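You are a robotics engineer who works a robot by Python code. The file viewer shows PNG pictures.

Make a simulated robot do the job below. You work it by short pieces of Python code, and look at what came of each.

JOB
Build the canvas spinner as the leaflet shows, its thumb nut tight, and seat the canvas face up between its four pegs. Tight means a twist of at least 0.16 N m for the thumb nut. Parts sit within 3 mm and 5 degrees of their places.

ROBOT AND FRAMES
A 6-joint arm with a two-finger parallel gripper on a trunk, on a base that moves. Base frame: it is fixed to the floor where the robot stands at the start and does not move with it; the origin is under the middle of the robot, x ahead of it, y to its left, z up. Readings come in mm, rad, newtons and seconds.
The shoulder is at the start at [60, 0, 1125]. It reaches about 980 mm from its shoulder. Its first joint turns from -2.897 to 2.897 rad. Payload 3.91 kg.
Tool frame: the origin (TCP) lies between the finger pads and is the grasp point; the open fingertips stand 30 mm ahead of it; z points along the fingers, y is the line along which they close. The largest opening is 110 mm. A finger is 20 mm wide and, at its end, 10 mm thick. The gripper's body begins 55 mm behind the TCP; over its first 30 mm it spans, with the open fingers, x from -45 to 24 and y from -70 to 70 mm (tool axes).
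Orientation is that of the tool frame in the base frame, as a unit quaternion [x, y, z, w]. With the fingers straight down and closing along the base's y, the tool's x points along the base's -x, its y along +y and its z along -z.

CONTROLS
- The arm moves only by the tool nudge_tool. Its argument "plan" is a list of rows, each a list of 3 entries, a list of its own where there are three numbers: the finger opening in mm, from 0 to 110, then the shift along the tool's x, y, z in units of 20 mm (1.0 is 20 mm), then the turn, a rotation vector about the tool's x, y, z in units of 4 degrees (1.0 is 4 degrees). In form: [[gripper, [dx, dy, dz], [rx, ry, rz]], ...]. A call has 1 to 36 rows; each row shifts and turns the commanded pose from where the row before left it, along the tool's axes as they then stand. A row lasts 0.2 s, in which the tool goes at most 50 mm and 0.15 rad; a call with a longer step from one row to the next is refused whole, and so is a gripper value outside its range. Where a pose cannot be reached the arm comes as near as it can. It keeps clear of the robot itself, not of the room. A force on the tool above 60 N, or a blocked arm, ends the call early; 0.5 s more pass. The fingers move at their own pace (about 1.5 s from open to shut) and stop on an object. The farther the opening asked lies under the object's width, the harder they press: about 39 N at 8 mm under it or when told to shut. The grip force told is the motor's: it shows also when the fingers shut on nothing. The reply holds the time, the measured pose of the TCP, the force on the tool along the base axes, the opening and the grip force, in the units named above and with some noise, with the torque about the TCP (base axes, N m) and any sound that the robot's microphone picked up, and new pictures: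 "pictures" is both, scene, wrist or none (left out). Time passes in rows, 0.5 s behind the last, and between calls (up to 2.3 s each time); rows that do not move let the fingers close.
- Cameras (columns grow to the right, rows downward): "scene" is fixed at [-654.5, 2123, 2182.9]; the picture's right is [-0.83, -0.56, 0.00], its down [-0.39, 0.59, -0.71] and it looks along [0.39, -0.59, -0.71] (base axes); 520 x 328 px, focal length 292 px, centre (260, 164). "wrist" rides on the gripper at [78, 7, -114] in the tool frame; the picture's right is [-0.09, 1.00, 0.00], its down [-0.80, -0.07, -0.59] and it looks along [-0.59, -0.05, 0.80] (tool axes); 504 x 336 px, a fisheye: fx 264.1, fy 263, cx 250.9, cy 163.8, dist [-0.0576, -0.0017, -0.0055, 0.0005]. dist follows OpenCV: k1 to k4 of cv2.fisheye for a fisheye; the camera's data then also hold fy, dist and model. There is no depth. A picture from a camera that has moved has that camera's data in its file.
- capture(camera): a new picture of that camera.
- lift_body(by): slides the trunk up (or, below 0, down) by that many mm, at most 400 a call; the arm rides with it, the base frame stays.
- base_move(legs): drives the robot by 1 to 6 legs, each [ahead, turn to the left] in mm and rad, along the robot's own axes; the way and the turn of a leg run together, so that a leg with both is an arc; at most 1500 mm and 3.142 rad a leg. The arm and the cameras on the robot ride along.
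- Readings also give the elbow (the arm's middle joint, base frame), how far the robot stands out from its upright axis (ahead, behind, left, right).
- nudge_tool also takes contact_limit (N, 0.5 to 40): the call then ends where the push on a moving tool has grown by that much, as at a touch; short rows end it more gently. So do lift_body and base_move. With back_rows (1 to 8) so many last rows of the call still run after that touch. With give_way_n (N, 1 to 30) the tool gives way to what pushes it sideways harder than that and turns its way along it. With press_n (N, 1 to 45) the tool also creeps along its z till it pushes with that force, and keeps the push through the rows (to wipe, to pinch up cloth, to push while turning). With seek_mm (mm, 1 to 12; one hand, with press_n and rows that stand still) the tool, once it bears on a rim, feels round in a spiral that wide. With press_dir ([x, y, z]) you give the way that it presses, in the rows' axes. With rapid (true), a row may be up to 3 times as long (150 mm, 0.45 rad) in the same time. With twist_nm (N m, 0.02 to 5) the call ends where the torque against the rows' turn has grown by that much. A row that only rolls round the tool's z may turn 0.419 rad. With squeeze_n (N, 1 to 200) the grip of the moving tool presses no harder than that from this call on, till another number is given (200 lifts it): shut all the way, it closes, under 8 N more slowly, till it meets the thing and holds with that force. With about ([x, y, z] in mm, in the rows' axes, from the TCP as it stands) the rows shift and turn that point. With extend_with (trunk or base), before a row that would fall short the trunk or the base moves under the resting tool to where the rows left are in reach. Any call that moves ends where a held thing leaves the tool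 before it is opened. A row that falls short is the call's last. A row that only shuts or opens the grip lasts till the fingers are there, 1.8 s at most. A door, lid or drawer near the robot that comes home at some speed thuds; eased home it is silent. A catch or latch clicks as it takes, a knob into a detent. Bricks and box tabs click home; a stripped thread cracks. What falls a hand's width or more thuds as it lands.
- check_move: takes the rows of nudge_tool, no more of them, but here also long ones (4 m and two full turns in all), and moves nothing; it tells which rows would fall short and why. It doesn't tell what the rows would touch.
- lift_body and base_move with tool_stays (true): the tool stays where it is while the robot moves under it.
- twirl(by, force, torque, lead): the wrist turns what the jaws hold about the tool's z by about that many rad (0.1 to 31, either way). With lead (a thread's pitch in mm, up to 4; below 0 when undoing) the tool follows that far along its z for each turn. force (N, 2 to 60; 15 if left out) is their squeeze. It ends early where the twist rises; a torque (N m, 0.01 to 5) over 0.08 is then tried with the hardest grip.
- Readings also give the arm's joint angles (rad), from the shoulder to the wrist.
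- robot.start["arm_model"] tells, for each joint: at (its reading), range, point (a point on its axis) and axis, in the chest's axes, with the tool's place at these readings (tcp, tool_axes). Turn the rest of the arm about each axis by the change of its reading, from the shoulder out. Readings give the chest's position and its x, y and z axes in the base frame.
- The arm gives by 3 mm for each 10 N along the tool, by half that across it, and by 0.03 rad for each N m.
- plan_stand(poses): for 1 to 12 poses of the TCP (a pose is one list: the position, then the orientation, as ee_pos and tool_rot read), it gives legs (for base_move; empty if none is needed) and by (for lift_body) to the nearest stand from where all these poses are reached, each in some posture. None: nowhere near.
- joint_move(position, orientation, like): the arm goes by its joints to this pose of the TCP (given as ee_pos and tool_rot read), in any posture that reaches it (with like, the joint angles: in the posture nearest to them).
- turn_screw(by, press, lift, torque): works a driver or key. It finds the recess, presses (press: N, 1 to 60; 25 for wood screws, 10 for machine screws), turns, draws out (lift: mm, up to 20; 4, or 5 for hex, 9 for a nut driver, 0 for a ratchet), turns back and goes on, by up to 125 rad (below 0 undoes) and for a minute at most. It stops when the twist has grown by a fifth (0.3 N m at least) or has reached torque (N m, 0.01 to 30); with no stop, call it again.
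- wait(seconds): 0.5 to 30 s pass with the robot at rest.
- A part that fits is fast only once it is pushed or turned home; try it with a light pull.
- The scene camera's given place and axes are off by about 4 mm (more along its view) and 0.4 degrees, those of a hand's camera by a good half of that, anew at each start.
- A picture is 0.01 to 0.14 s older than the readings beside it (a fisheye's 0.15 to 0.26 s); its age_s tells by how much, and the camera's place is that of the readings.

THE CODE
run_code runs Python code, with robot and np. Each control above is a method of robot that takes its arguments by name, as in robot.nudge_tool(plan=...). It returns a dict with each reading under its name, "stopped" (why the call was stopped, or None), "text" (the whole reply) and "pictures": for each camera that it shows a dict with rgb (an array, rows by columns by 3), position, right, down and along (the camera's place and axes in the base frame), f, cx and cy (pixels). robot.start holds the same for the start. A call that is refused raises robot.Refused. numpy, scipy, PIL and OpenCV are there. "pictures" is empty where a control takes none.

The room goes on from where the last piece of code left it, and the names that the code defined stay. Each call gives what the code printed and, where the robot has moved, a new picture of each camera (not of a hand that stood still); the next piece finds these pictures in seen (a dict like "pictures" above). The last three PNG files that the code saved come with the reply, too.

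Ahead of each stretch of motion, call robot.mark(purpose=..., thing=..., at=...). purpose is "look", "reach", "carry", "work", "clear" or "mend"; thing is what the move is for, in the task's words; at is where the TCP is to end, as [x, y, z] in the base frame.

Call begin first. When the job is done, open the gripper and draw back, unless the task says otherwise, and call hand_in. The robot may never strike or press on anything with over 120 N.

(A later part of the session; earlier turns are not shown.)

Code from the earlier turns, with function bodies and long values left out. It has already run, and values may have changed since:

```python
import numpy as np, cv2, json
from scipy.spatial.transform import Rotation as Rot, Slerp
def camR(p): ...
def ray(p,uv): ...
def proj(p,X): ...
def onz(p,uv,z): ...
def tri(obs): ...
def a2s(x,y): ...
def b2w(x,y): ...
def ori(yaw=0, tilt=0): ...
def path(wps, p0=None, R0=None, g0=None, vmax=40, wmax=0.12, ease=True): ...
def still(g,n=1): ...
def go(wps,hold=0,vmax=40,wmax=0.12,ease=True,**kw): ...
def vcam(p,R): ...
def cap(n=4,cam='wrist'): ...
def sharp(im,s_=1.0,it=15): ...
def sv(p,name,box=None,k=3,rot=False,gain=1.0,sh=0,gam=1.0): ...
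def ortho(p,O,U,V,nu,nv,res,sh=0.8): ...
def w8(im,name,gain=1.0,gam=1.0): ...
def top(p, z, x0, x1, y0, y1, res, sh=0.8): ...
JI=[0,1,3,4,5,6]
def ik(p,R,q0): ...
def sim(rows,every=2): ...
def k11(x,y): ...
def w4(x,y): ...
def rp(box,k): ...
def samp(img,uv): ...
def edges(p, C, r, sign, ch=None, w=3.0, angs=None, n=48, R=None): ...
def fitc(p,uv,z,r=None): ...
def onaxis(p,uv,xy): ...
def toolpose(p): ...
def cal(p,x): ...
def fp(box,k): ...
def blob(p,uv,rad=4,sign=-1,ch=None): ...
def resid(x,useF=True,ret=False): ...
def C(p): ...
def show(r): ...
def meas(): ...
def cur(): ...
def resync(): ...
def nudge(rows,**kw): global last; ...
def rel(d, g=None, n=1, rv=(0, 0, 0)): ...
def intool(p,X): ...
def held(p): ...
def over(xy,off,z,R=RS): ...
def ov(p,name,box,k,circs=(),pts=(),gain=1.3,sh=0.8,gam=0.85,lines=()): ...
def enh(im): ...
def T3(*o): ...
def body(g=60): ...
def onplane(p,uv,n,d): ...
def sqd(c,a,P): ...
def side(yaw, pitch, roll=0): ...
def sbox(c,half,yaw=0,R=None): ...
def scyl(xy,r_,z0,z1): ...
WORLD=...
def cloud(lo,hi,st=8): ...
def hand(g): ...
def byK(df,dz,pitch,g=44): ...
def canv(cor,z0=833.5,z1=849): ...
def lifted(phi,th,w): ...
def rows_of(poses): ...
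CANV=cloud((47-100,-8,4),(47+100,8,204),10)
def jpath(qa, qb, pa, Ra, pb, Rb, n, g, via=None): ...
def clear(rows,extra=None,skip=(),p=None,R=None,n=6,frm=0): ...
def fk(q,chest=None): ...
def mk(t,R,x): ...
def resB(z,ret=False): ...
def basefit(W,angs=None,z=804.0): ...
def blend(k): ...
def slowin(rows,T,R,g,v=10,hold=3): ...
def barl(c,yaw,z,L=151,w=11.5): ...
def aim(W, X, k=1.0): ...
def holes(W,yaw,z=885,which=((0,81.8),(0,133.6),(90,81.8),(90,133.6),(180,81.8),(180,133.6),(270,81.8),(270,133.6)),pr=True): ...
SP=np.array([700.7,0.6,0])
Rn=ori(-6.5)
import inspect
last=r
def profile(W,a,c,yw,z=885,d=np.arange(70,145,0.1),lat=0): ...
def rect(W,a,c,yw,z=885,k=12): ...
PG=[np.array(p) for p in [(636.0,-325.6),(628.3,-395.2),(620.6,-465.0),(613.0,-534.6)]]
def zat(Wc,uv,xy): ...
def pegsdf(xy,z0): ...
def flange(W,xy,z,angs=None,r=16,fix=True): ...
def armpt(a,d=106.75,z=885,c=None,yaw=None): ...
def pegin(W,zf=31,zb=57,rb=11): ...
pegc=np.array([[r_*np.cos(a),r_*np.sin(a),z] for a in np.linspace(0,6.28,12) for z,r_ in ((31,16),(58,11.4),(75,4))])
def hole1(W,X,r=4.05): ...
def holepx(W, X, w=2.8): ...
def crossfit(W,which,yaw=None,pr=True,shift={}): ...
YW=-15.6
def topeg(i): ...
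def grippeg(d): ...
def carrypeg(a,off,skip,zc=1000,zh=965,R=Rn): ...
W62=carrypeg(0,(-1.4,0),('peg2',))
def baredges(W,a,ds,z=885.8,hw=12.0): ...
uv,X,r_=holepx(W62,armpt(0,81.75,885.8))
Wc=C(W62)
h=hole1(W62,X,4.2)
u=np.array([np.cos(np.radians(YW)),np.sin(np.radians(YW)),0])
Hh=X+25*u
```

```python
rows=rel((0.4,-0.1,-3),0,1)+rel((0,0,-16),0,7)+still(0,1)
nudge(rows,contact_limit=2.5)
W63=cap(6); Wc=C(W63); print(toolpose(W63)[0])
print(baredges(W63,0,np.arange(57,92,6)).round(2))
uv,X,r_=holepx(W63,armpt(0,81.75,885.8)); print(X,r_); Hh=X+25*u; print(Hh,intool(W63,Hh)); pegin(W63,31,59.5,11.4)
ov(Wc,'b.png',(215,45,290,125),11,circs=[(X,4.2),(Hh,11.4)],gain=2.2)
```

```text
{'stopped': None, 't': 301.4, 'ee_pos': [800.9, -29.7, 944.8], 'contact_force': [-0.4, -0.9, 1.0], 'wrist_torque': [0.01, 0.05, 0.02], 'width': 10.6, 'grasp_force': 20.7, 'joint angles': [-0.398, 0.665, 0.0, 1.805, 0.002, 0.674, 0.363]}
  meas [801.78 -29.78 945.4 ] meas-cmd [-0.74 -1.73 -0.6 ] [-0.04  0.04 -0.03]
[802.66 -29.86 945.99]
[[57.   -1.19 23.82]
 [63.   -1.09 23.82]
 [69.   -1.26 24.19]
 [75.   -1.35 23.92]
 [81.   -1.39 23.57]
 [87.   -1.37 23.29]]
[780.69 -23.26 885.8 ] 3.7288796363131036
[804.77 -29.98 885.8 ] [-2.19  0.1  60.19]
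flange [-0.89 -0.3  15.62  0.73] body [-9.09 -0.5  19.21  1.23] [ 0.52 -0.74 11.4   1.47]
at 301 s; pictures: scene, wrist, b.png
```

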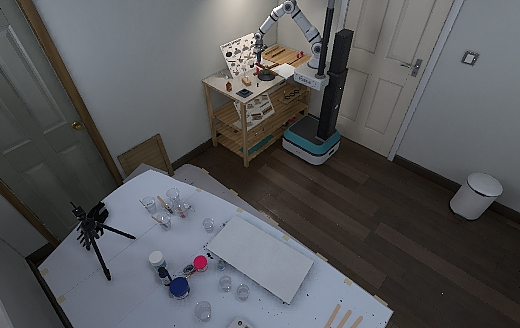

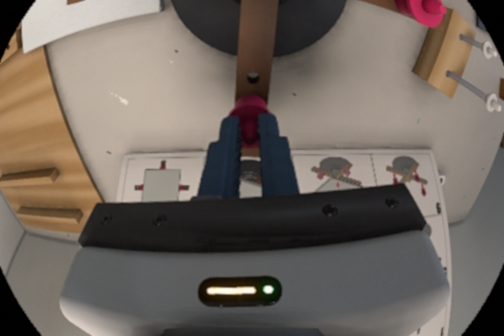

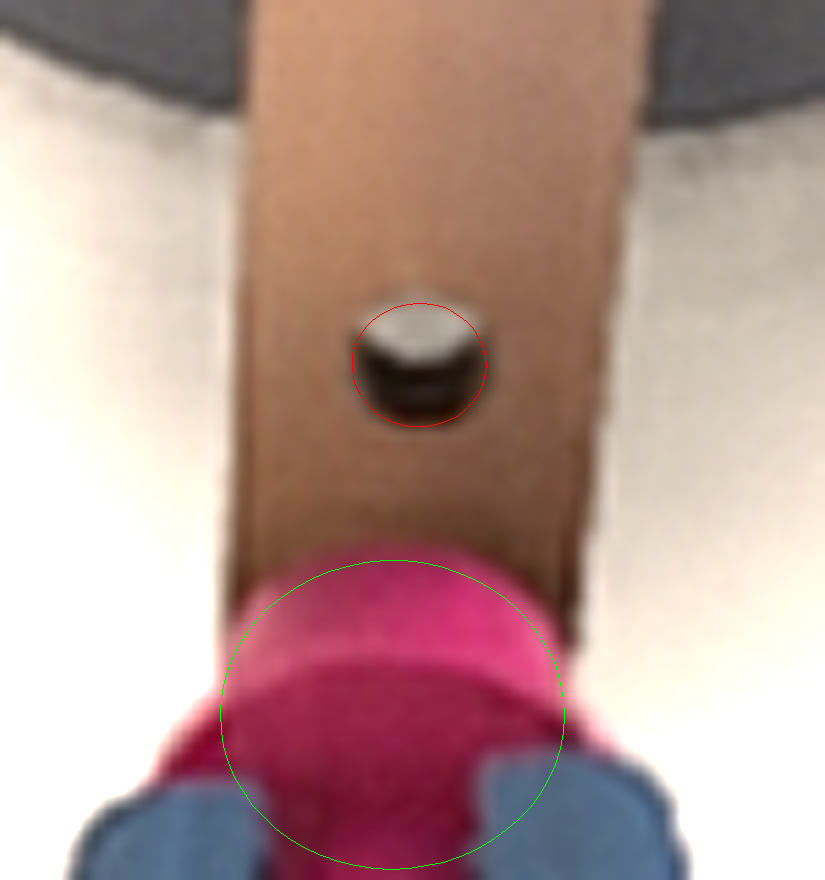

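```python
YW=-16.1
WORLD['pegB']=pegsdf(armpt(0)[:2],886); del WORLD['peg2']
def letgo():
    p0=cur()[0]; robot.mark(purpose='clear',thing='peg',at=[float(p0[0]),float(p0[1]),float(p0[2]+30)])
    nudge(still(24,1)+rel((0,0,10),24,1)+rel((0,0,20),24,1),squeeze_n=200)
    W=cap(6); return W
W64=letgo()
sv(W64,'a.png',box=(190,30,315,150),k=7,gain=1.8,sh=0.8)
uv,X,r_=holepx(W64,armpt(0,81.75,885.8)); u=np.array([np.cos(np.radians(YW)),np.sin(np.radians(YW)),0]); Hh=X+25*u
f=flange(W64,Hh,914.3,np.r_[np.arange(-58,46,4),np.arange(215,250,4),np.arange(105,130,4)],fix=False); print(Hh,f)
if np.linalg.norm(f[:2]-Hh[:2])<2.5:
    W65,o=topeg(2)
```

```text
{'stopped': None, 't': 303.2, 'ee_pos': [803.3, -29.4, 975.7], 'contact_force': [0.5, -0.3, -0.1], 'wrist_torque': [0.01, 0.04, -0.02], 'width': 23.8, 'grasp_force': 0.0, 'joint angles': [-0.398, 0.613, 0.0, 1.794, 0.002, 0.737, 0.363]}
  meas [802.64 -29.14 975.91] meas-cmd [ 0.11 -1.09 -0.09] [-0.01  0.07 -0.01]
[803.29 -28.86 885.8 ] [802.33 -28.88  15.88   0.53]
clear: [(('finger', 'peg3'), (4.5, 16)), (('finger', 'pegB'), (15.8, 0)), (('finger', 'rack'), (31.5, 18)), (('finger', 'peg4'), (32.3, 16))]
19
{'stopped': None, 't': 307.0, 'ee_pos': [617.1, -465.3, 888.7], 'contact_force': [0.8, 0.1, -0.3], 'wrist_torque': [-0.02, 0.0, 0.0], 'width': 23.8, 'grasp_force': 0.1, 'joint angles': [0.586, 0.653, 0.0, 2.089, -0.002, 0.403, -0.618]}
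  > mean force: [-0.04, -0.51, -0.45]
  meas [ 617.18 -464.89  889.26] meas-cmd [-3.42  0.11  0.76] [-0.03  0.07 -0.02]
[ 617.26 -464.48  889.81] [ 621.01 -464.39   16.      0.34] [-3.8   0.49 35.1 ]
at 307 s; pictures: scene, wrist, a.png, b.png
```

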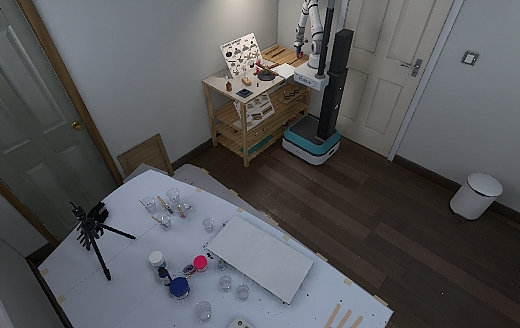

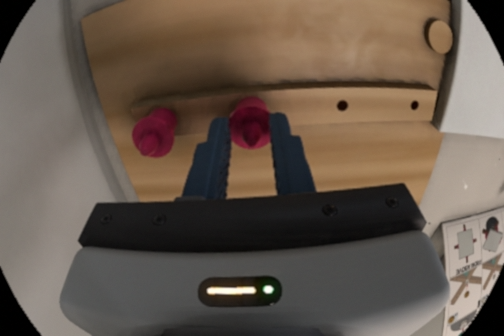

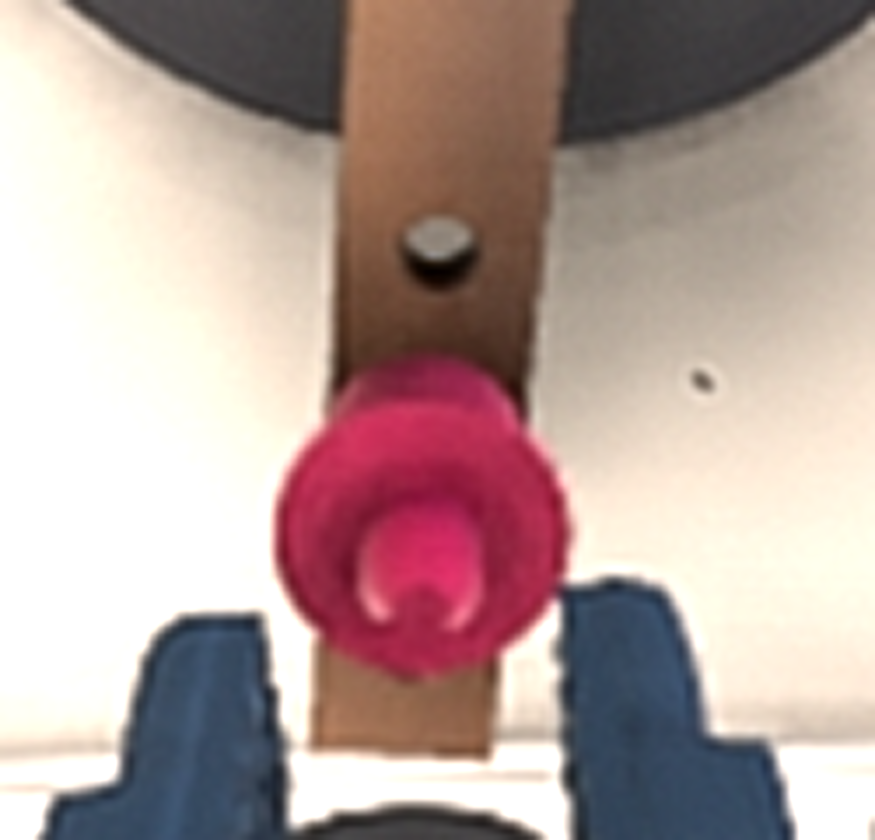

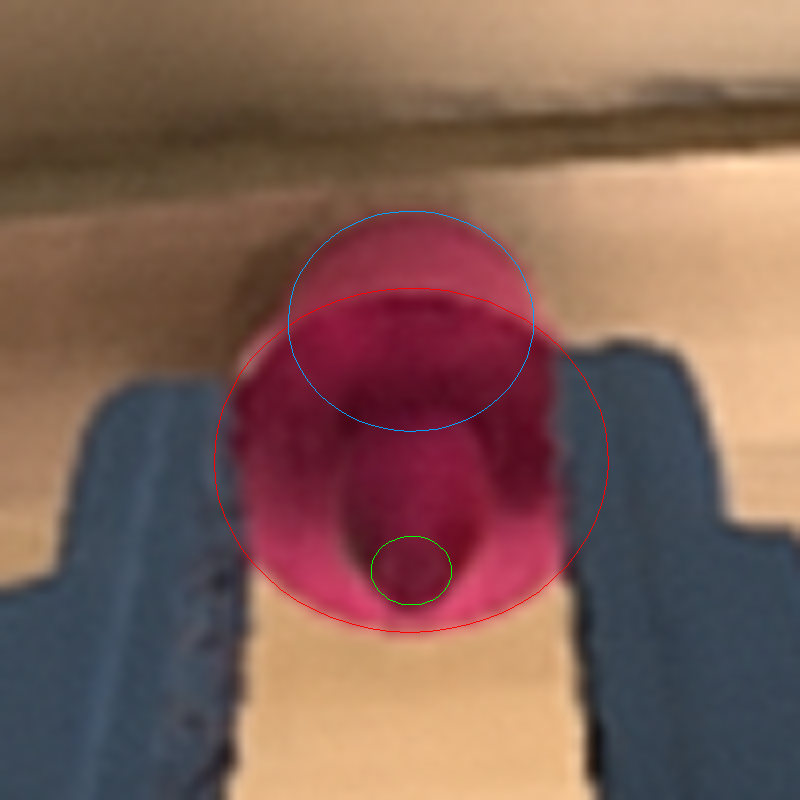

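```python
W66,f,fb=grippeg((2.3,0.0,-2.8))
if 9.5<last['width']<11.5 and abs(f[0])<2.5 and abs(f[0]-fb[0])<1:
    OFF=np.array([f[0]-0.4,0.0])
    W67=carrypeg(180,OFF,('peg3',),zc=985)
```

```text
{'stopped': None, 't': 309.0, 'ee_pos': [620.3, -467.2, 886.1], 'contact_force': [0.3, 0.6, 0.4], 'wrist_torque': [0.03, -0.03, 0.02], 'width': 10.5, 'grasp_force': 20.0, 'joint angles': [0.583, 0.663, 0.0, 2.079, -0.003, 0.403, -0.614]}
  meas [ 619.37 -466.94  886.28] meas-cmd [-3.53 -1.94  0.58] [-0.09  0.1   0.04]
[ 618.43 -466.68  886.46]
flange [-0.13  0.48 15.47  0.5 ] body [ 0.22  0.05 11.25  0.28] [ 0.02  0.03 11.4   0.29]
clear: [(('held', 'barL'), (5.0, 22)), (('held', 'rack'), (13.0, 2)), (('held', 'board'), (30.4, 2)), (('held', 'table'), (40.0, 2)), (('held', 'peg4'), (44.8, 2))]
23
{'stopped': None, 't': 313.7, 'ee_pos': [598.1, 29.1, 964.1], 'contact_force': [0.2, 0.4, 0.3], 'wrist_torque': [-0.02, 0.0, -0.01], 'width': 10.5, 'grasp_force': 20.5, 'joint angles': [-0.696, 0.358, 0.0, 2.337, 0.005, 0.449, 0.656]}
  > mean force: [-0.12, -0.25, -0.5]
  meas [597.41  29.81 964.04] meas-cmd [-0.2  -0.46 -0.96] [ 0.1   0.11 -0.04]
[596.72  30.51 963.98] [179.94  -0.01 173.46]
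flange [-0.2   0.1  15.65  0.09] body [1.8  0.17 9.77 0.14] [-0.62  0.06 11.4   0.45]
at 314 s; pictures: scene, wrist, b.png, a.png
```

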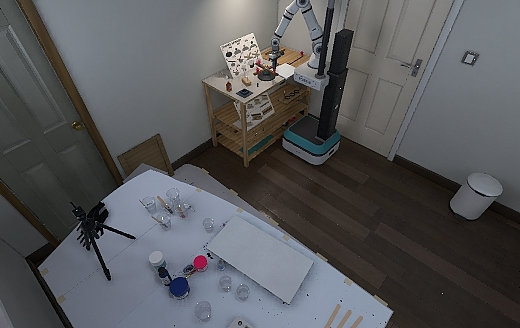

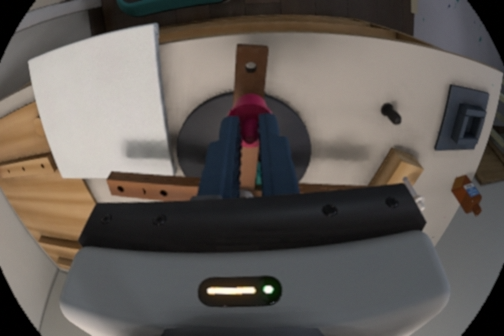

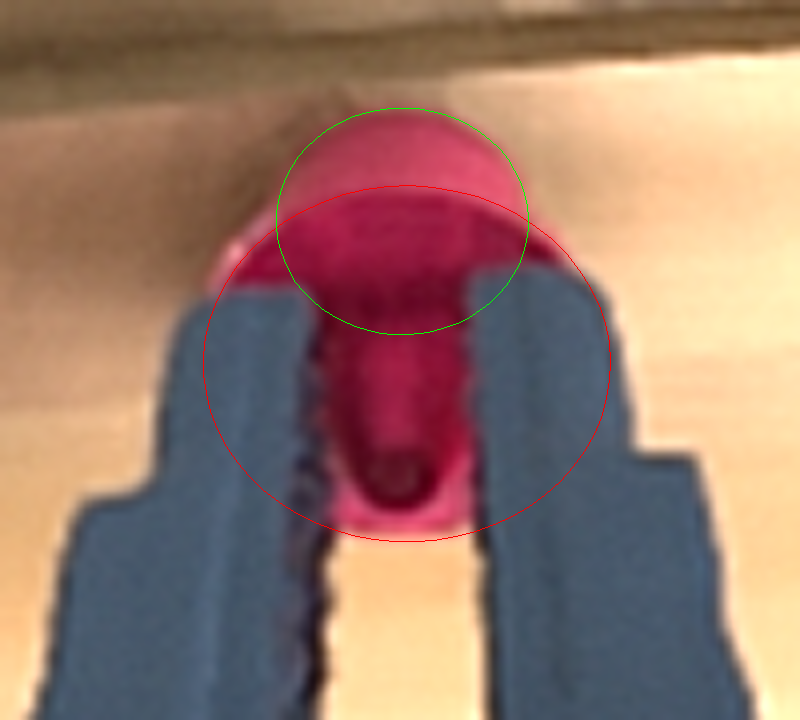

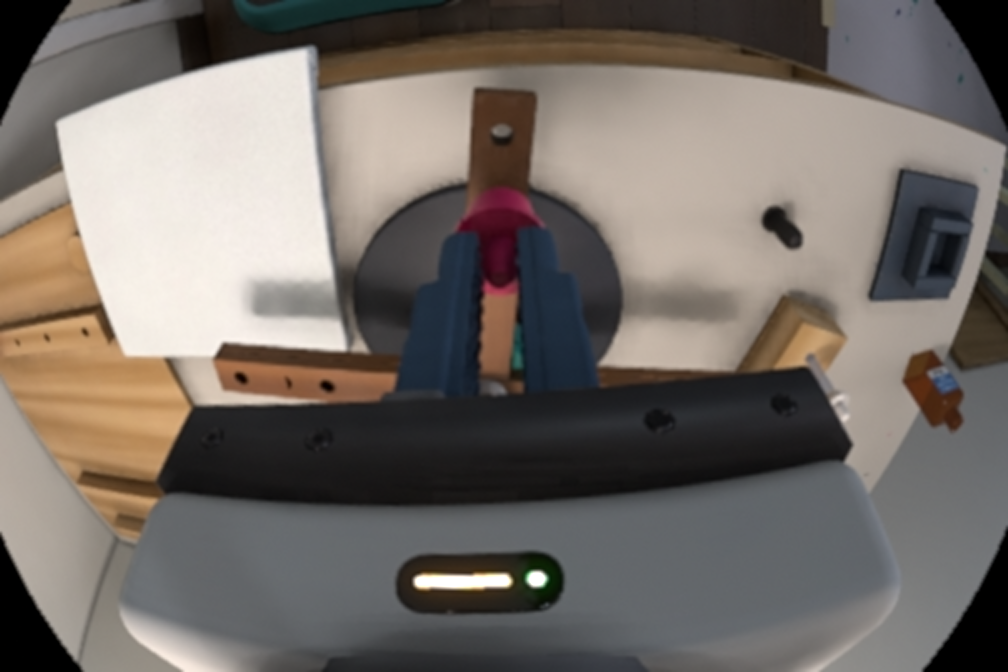

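```python
print(baredges(W67,180,np.arange(118,146,6)).round(2))
uv,X,r_=holepx(W67,armpt(180,133.7,885.8)); print(X,r_)
Wc=C(W67); h=hole1(W67,X,4.2); print(h)
for d in (81.75,133.7): print(holepx(W67,armpt(270,d,885.8))[1], armpt(270,d,885.8))
u=np.array([np.cos(np.radians(YW)),np.sin(np.radians(YW)),0]); Hh=X+26.95*u; print(Hh,intool(W67,Hh),OFF)
ov(Wc,'b.png',(215,35,290,125),10,circs=[(X,4.2),(Hh,4.2)],gain=2.2)
```

```text
[[118.     1.39  23.53]
 [124.     1.35  23.26]
 [130.     1.36  23.43]
 [136.     1.47  23.58]
 [142.     1.58  23.59]]
[571.8   36.43 885.8 ] 3.5723288103845117
[571.77  36.32   4.2    0.22]
[678.26 -79.17 885.8 ] [678.03 -77.94 885.8 ]
[ 663.94 -129.15  885.8 ] [ 663.62 -127.86  885.8 ]
[597.69  28.96 885.8 ] [-1.16 -1.52 78.18] [-0.53  0.  ]
at 314 s; pictures: b.png
```

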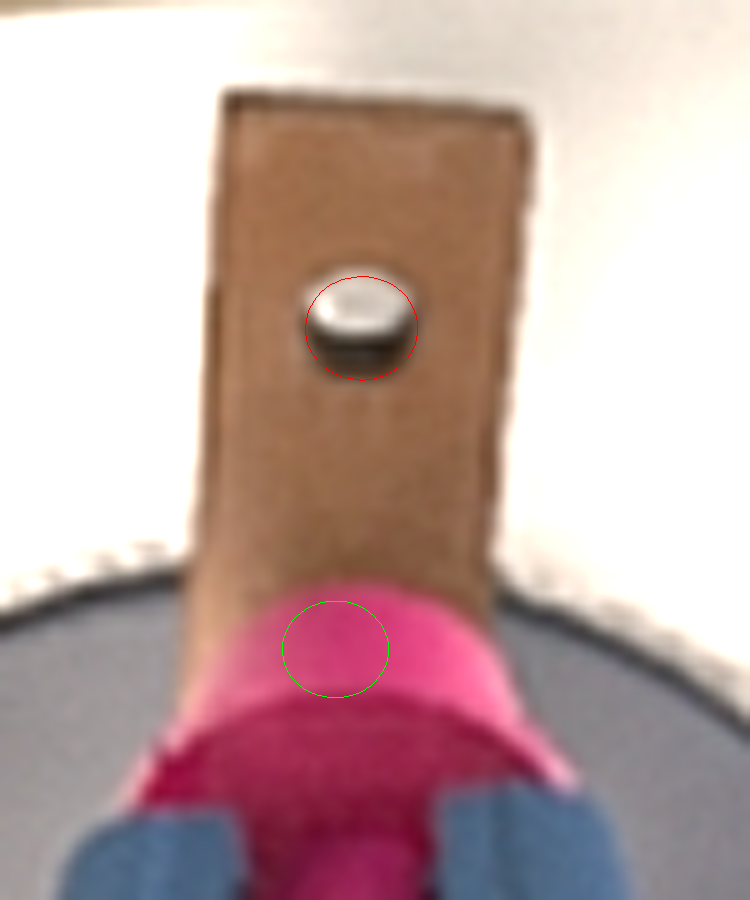

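```python
rows=rel((-0.4,-1.2,-3),0,1)+rel((0,0,-16),0,7)+still(0,1)
nudge(rows,contact_limit=2.5)
W68=cap(6); Wc=C(W68); print(toolpose(W68)[0])
print(baredges(W68,180,np.arange(124,146,6)).round(2))
uv,X,r_=holepx(W68,armpt(180,133.7,885.8)); print(X,r_); Hh=X+26.95*u; print(Hh,intool(W68,Hh)); pegin(W68,31,59.5,11.4)
ov(Wc,'b.png',(215,35,290,125),10,circs=[(X,4.2),(Hh,11.4)],gain=2.2)
```

```text
{'stopped': None, 't': 315.9, 'ee_pos': [597.2, 29.1, 946.6], 'contact_force': [-0.7, 0.1, 0.3], 'wrist_torque': [0.03, -0.01, 0.03], 'width': 10.5, 'grasp_force': 20.7, 'joint angles': [-0.695, 0.401, 0.0, 2.346, 0.005, 0.398, 0.654]}
  meas [597.13  29.16 947.66] meas-cmd [-0.08  0.1   1.66] [ 0.1   0.18 -0.03]
[597.06  29.22 948.71]
[[124.     0.51  23.57]
 [130.     0.53  23.78]
 [136.     0.39  23.67]
 [142.     0.42  23.78]]
[573.2   36.97 885.8 ] 3.689936447453749
[599.09  29.5  885.8 ] [-2.14  0.45 62.91]
flange [-0.23 -0.07 15.67  0.09] body [-8.87 -0.95 19.6   1.73] [-0.09  0.5  11.4   1.61]
at 316 s; pictures: scene, wrist, b.png
```

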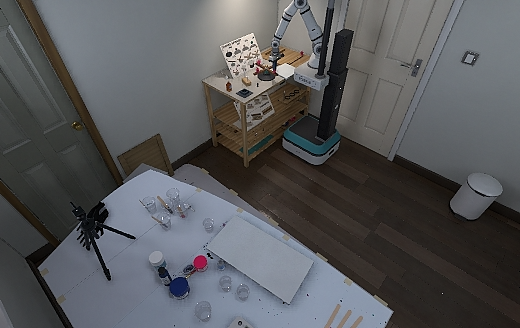

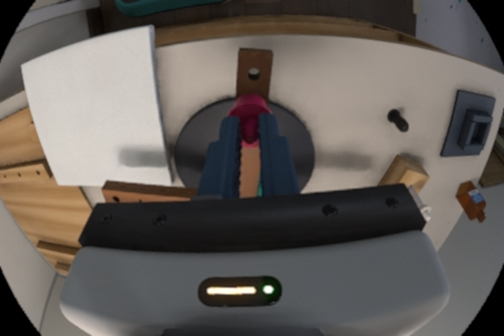

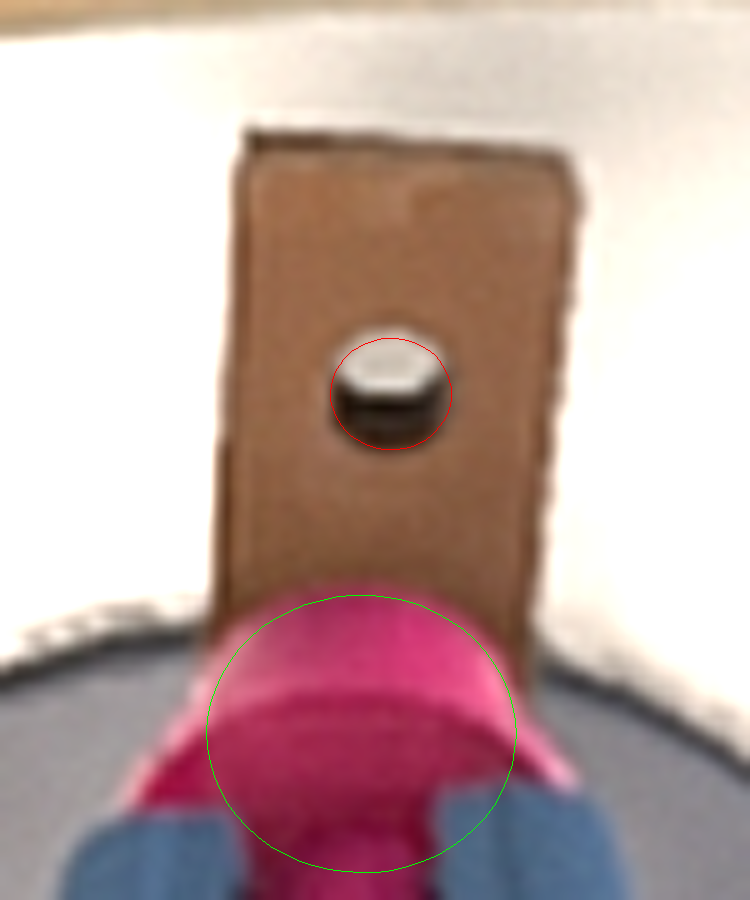

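```python
WORLD['pegC']=pegsdf(armpt(180)[:2],886); del WORLD['peg3']
W69=letgo()
sv(W69,'a.png',box=(190,30,315,150),k=7,gain=1.8,sh=0.8)
uv,X,r_=holepx(W69,armpt(180,133.7,885.8)); Hh=X+26.95*u
f=flange(W69,Hh,914.3,np.r_[np.arange(-58,-30,4),np.arange(14,46,4),np.arange(215,250,4),np.arange(105,130,4)],fix=False); print(Hh,f)
print(holepx(W69,armpt(270,81.75,885.8))[1],holepx(W69,armpt(270,133.7,885.8))[1])
PG[3]=np.array([615.0,-534.0])
if np.linalg.norm(f[:2]-Hh[:2])<2.5:
    W70,o=topeg(3)
```

```text
{'stopped': None, 't': 317.4, 'ee_pos': [597.9, 28.3, 974.9], 'contact_force': [0.0, 0.5, -0.7], 'wrist_torque': [0.02, -0.01, 0.0], 'width': 23.4, 'grasp_force': 0.0, 'joint angles': [-0.695, 0.33, 0.0, 2.334, 0.005, 0.48, 0.654]}
  meas [596.78  29.08 975.1 ] meas-cmd [-0.43  0.02 -0.9 ] [ 0.09  0.18 -0.  ]
[597.35  30.12 885.8 ] [597.1   29.78  15.91   0.86]
[677.96 -79.02 885.8 ] [ 663.36 -129.43  885.8 ]
clear: [(('finger', 'peg4'), (4.5, 18)), (('finger', 'pegC'), (15.5, 0)), (('body', 'wallR'), (29.9, 20)), (('finger', 'rack'), (31.5, 20))]
21
{'stopped': None, 't': 321.8, 'ee_pos': [612.0, -535.5, 889.7], 'contact_force': [0.2, -0.3, 0.4], 'wrist_torque': [0.02, 0.03, 0.03], 'width': 23.4, 'grasp_force': 0.0, 'joint angles': [0.696, 0.71, 0.0, 1.939, -0.005, 0.494, -0.726]}
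  > mean force: [0.02, -0.47, 0.27]
  meas [ 612.09 -535.07  890.14] meas-cmd [-2.91 -1.07  1.64] [ 0.12  0.15 -0.01]
[ 612.18 -534.64  890.57] [ 613.84 -535.05   16.      0.15] [-1.75 -0.28 35.87]
at 322 s; pictures: scene, wrist, a.png, b.png
```

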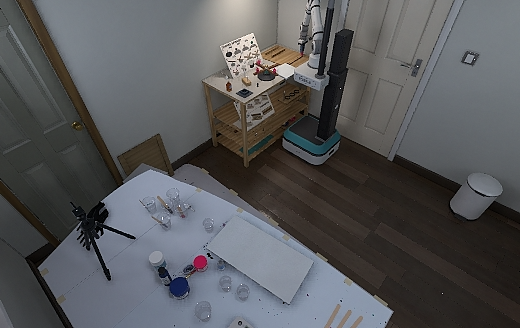

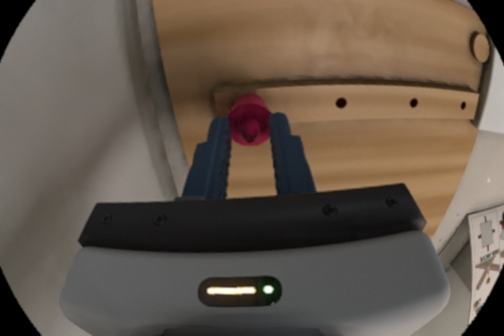

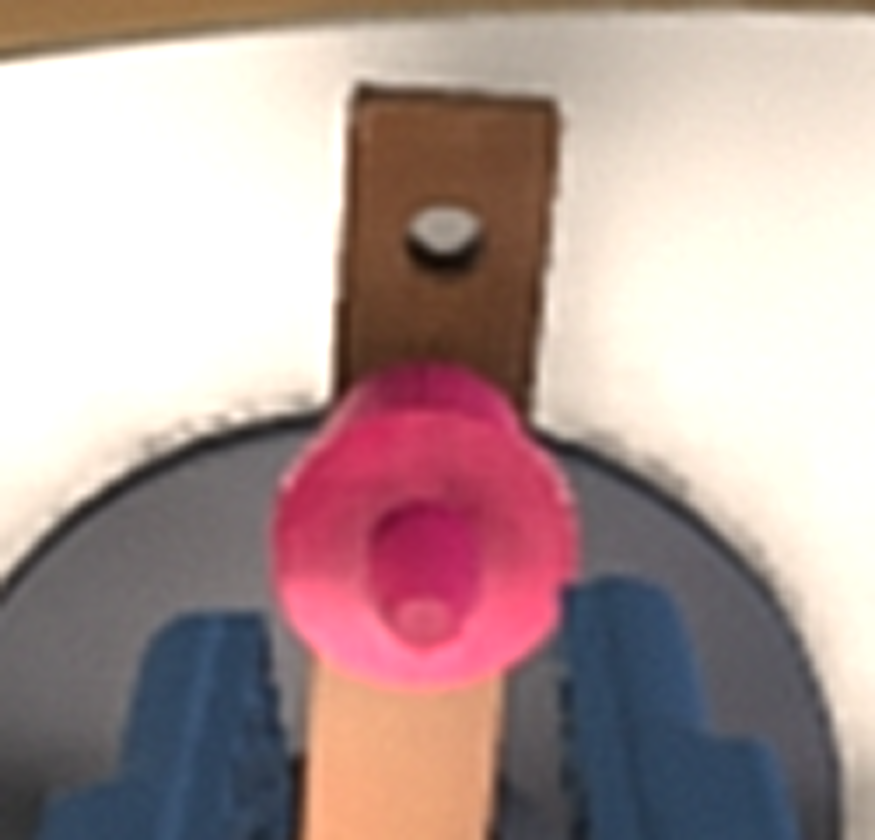

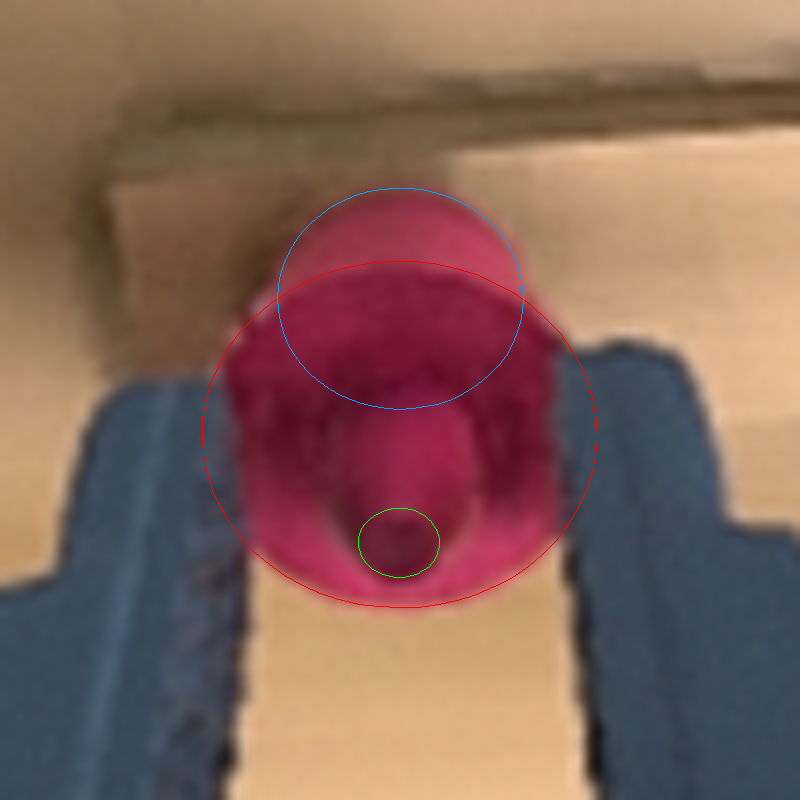

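```python
W71,f,fb=grippeg((0.2,-0.2,-3.0))
if 9.5<last['width']<11.5 and abs(f[0])<2.5 and abs(f[0]-fb[0])<1:
    OFF=np.array([f[0]-0.4,0.0])
    W72=carrypeg(270,OFF,('peg4',),zc=985)
    wh2=((270,81.75),(270,133.7),(0,81.75),(180,81.75),(90,81.75),(180,133.7))
```

```text
{'stopped': None, 't': 323.8, 'ee_pos': [614.5, -536.0, 887.3], 'contact_force': [0.6, 0.7, -0.2], 'wrist_torque': [-0.03, 0.02, -0.05], 'width': 10.9, 'grasp_force': 20.7, 'joint angles': [0.696, 0.719, 0.0, 1.932, -0.005, 0.494, -0.724]}
  meas [ 613.85 -535.72  887.84] meas-cmd [-1.35 -1.52  2.34] [ 0.18  0.26 -0.06]
[ 613.2  -535.43  888.38]
flange [-0.56  0.19 15.57  0.12] body [-0.63 -0.19 11.5   0.1 ] [-0.5  -0.18 11.4   0.1 ]
clear: [(('held', 'barU'), (5.0, 21)), (('held', 'rack'), (12.5, 2)), (('held', 'board'), (29.9, 2)), (('body', 'wallR'), (31.2, 2)), (('wrist', 'wallR'), (38.7, 2))]
22
{'stopped': None, 't': 328.3, 'ee_pos': [669.9, -102.6, 966.1], 'contact_force': [-0.4, 0.4, -1.0], 'wrist_torque': [0.02, 0.01, -0.01], 'width': 10.9, 'grasp_force': 20.4, 'joint angles': [-0.304, 0.389, 0.0, 2.269, -0.002, 0.483, 0.271]}
  > mean force: [0.09, 0.1, -0.07]
  meas [ 669.91 -102.26  966.11] meas-cmd [-0.24 -0.41  1.11] [-0.    0.02  0.01]
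[ 669.91 -101.92  966.11] [-180.      0.08  173.56]
flange [-0.5   0.02 15.53  0.08] body [3.16 1.09 9.13 0.79] [-1.21  1.31 11.4   1.2 ]
at 328 s; pictures: scene, wrist, b.png, a.png
```

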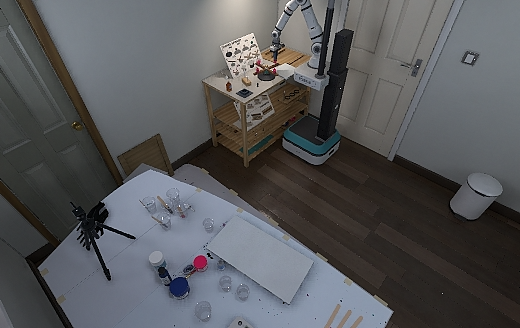

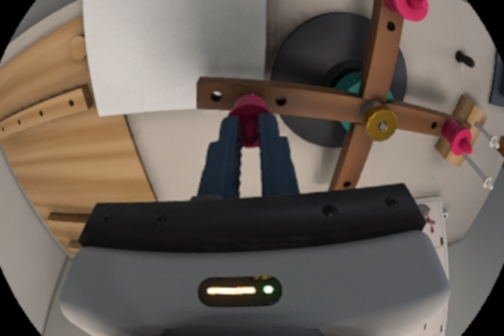

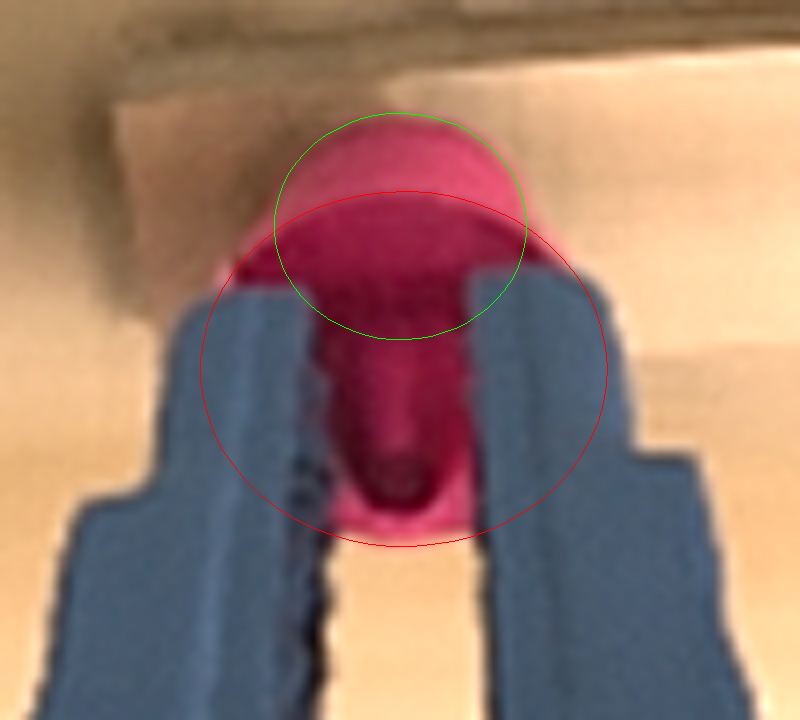

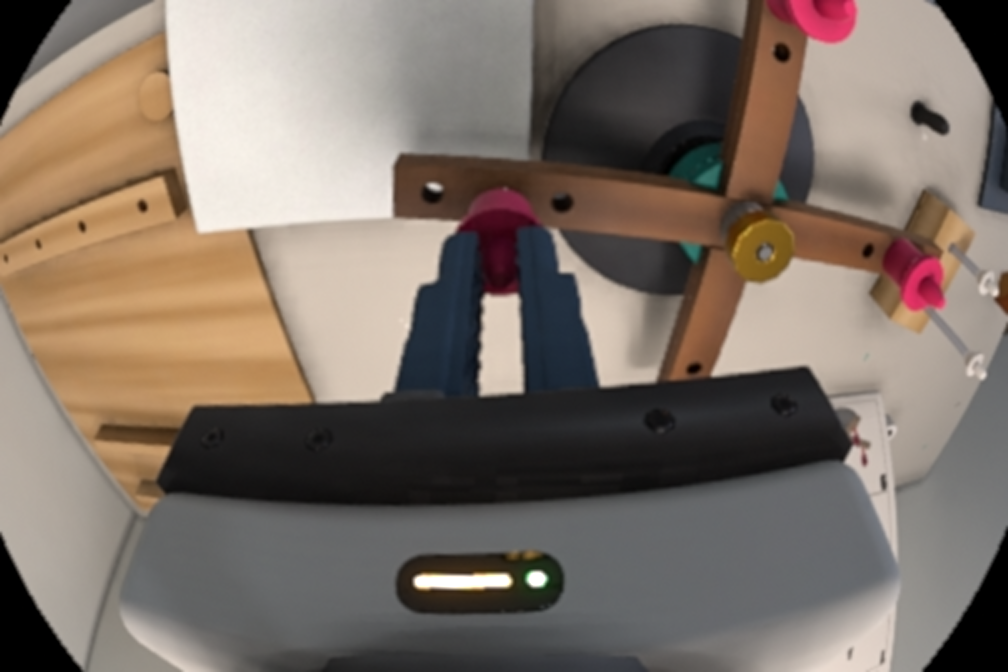

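```python
wh2=((270,81.75),(270,133.7),(0,81.75),(180,81.75),(90,81.75))
R_,t_=crossfit(W72,wh2); X=R_.apply([0,-106.75,0])+t_; print(X,intool(W72,X),OFF)
a1=holepx(W72,armpt(270,81.75,885.8))[1]; a3=holepx(W72,armpt(270,133.7,885.8))[1]; Hh=a1+(a3-a1)*25/51.95; print(Hh,intool(W72,Hh),np.linalg.norm(a3-a1))
```

```text
270 81.75 [678.17 -78.44 885.  ] 3.77
270 133.7 [ 663.61 -128.46  885.  ] 3.92
0 81.75 [781.28 -22.32 885.  ] 2.87
180 81.75 [622.98  22.9  885.  ] 3.32
90 81.75 [724.64  79.7  885.  ] 2.72
cross [701.1    0.   885.84] [  0.14  -0.65 -16.3 ] res 0.38
[ 671.15 -102.46  885.25] [-1.17 -0.39 80.86] [-0.96  0.  ]
[ 670.84 -102.44  885.8 ] [-0.87 -0.41 80.31] 51.88054599053381
at 328 s; pictures: none, as the robot has not moved
```

```python
rows=rel((-0.4,-0.3,-3),0,1)+rel((0,0,-15.5),0,7)+still(0,1)
nudge(rows,contact_limit=2.5)
W73=cap(6); Wc=C(W73); print(toolpose(W73)[0])
R_,t_=crossfit(W73,wh2,pr=False); X=R_.apply([0,-106.75,0])+t_; print(X,intool(W73,X)); pegin(W73,31,59.5,11.4)
sv(W73,'a.png',k=2,gain=1.3)
```

```text
{'stopped': None, 't': 330.4, 'ee_pos': [670.8, -102.3, 945.9], 'contact_force': [0.3, -0.1, 0.4], 'wrist_torque': [0.01, -0.01, -0.05], 'width': 10.9, 'grasp_force': 20.8, 'joint angles': [-0.304, 0.435, 0.0, 2.272, 0.0, 0.435, 0.269]}
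  meas [ 670.97 -101.75  946.41] meas-cmd [ 1.23  0.41 -0.09] [ 0.04  0.05 -0.04]
[ 671.14 -101.19  946.92]
cross [702.35   0.59 884.98] [  1.58   1.09 -15.58] res 0.63
[ 673.66 -102.21  882.69] [-2.6  -0.68 64.24]
flange [-0.51  0.01 15.53  0.08] body [ 3.38  0.43 10.51  1.08] [ 1.96  0.02 11.4   1.25]
at 330 s; pictures: scene, wrist, a.png
```

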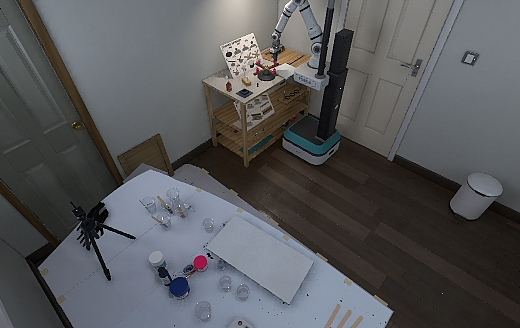

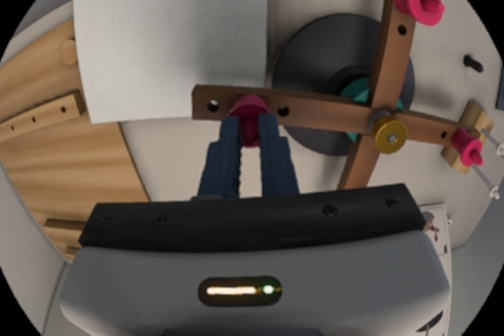

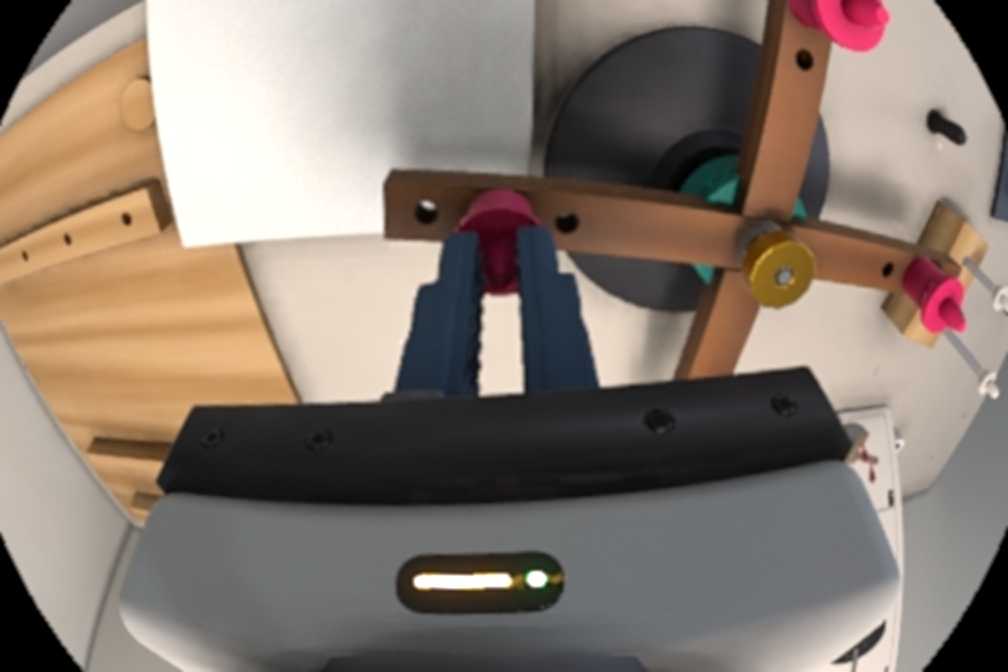

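```python
wh3=((270,81.75),(270,133.7),(180,81.75),(90,81.75))
R_,t_=crossfit(W73,wh3,pr=False); X=R_.apply([0,-106.75,0])+t_; o=intool(W73,X); print(X,o)
if o[2]<63.5:
    WORLD['pegD']=pegsdf(armpt(270)[:2],886); del WORLD['peg4']
    W74=letgo()
    R_,t_=crossfit(W74,wh2,pr=False); X=R_.apply([0,-106.75,0])+t_; print(X)
    P4=[R_.apply([106.75*np.cos(a),106.75*np.sin(a),0])+t_ for a in np.radians([90,180,270])]
    ov(C(W74),'a.png',(170,0,504,190),4,circs=[(P+[0,0,z],r_) for P in P4 for z,r_ in ((28.5,16),(45,3))],gain=1.4)
```

```text
cross [702.37   0.55 885.64] [  0.67  -0.03 -16.03] res 0.32
[ 672.89 -102.04  884.42] [-1.82 -0.61 62.51]
{'stopped': None, 't': 331.7, 'ee_pos': [668.7, -103.8, 976.8], 'contact_force': [0.1, -0.8, -0.3], 'wrist_torque': [0.0, 0.0, 0.0], 'width': 23.8, 'grasp_force': 0.1, 'joint angles': [-0.302, 0.36, 0.0, 2.265, -0.002, 0.518, 0.269]}
  meas [ 669.52 -102.82  977.61] meas-cmd [-0.23 -0.66  1.11] [0.02 0.09 0.01]
cross [701.32   0.44 885.09] [  0.23  -0.11 -15.96] res 0.37
[ 671.96 -102.19  884.62]
at 332 s; pictures: scene, wrist, a.png
```

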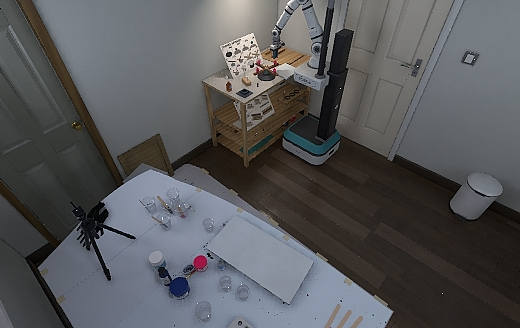

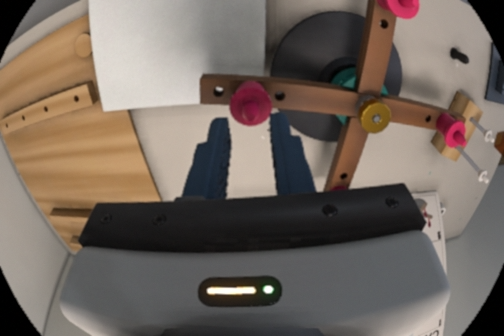

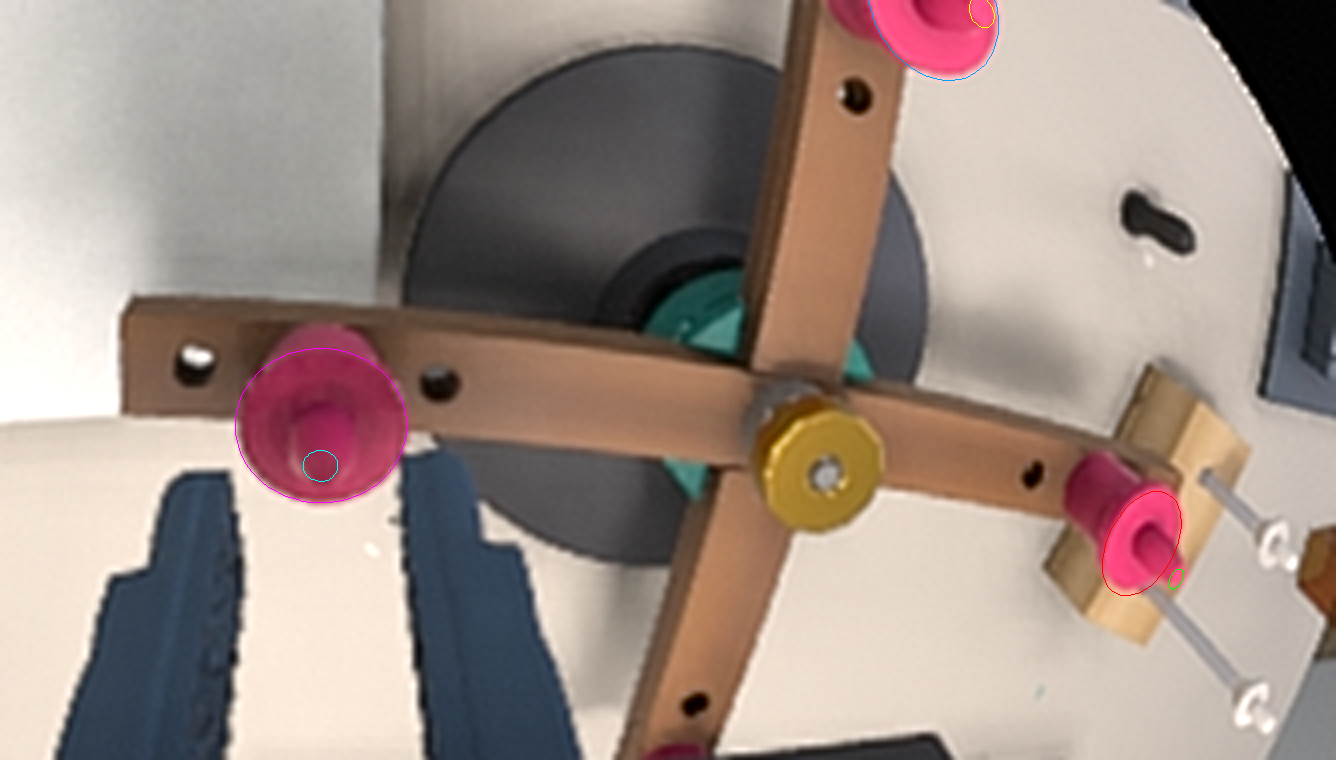

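```python
YW=-16.0
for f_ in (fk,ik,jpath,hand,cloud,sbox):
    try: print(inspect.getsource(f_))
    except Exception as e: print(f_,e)
print(robot.start['arm_model']); print(JI); print(last['text']); print(type(CANV), np.shape(CANV))
```

```text
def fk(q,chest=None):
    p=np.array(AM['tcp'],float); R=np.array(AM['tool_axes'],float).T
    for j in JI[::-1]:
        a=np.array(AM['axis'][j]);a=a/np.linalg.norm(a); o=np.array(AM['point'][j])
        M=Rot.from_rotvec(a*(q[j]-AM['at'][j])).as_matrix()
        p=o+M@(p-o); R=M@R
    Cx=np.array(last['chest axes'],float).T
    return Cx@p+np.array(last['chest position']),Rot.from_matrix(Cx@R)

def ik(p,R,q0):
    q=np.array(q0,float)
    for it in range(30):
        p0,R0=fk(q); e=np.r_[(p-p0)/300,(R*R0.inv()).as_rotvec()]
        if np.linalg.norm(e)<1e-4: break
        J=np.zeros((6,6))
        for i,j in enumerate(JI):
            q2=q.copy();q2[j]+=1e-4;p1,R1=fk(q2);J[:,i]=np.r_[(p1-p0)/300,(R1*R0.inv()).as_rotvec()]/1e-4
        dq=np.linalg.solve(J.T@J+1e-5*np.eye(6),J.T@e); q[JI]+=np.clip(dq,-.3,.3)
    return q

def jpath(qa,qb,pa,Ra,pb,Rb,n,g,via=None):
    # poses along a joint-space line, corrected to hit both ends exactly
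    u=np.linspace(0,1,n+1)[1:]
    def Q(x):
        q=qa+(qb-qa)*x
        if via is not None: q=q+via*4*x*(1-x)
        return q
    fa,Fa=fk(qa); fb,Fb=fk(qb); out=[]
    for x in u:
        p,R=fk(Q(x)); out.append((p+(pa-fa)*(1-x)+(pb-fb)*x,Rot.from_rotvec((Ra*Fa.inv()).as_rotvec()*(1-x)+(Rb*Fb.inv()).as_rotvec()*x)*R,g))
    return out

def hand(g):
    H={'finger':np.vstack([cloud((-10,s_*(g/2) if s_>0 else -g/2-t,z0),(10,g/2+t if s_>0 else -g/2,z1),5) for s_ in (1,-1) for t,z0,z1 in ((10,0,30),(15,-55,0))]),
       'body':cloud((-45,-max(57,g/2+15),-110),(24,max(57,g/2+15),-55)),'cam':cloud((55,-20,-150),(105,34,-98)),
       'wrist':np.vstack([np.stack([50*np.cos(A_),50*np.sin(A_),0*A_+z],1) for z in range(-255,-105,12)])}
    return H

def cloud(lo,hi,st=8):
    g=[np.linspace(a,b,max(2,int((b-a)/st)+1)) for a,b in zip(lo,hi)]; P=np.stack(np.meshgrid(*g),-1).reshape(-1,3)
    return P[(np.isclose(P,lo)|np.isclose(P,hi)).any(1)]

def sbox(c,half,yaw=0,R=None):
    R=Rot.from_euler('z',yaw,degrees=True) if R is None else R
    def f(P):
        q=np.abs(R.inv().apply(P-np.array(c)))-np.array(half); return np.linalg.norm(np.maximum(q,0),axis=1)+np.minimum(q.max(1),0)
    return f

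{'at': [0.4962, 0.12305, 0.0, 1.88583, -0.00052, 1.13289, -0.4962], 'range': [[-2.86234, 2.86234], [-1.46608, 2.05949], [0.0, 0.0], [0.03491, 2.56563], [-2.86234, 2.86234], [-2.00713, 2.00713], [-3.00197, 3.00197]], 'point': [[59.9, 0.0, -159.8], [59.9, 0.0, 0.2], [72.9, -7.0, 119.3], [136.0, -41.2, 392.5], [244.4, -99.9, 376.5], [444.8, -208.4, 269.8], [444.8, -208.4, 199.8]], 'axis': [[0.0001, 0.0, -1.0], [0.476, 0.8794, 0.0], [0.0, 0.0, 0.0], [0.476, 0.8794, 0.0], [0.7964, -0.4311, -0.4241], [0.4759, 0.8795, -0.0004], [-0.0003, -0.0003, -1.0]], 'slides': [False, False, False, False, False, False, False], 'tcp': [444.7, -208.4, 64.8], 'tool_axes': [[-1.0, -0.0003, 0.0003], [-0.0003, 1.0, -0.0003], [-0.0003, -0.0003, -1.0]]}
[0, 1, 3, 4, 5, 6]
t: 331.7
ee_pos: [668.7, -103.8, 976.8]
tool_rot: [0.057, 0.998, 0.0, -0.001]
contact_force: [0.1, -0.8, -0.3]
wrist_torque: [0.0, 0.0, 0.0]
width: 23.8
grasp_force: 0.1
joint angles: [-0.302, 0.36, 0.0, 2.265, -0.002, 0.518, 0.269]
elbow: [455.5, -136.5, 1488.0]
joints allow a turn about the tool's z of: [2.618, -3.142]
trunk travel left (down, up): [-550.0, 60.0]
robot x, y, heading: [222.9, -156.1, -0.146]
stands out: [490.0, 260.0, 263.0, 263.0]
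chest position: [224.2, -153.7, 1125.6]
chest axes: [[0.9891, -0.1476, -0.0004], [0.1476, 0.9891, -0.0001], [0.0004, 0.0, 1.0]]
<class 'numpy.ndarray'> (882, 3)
at 332 s; pictures: none, as the robot has not moved
```

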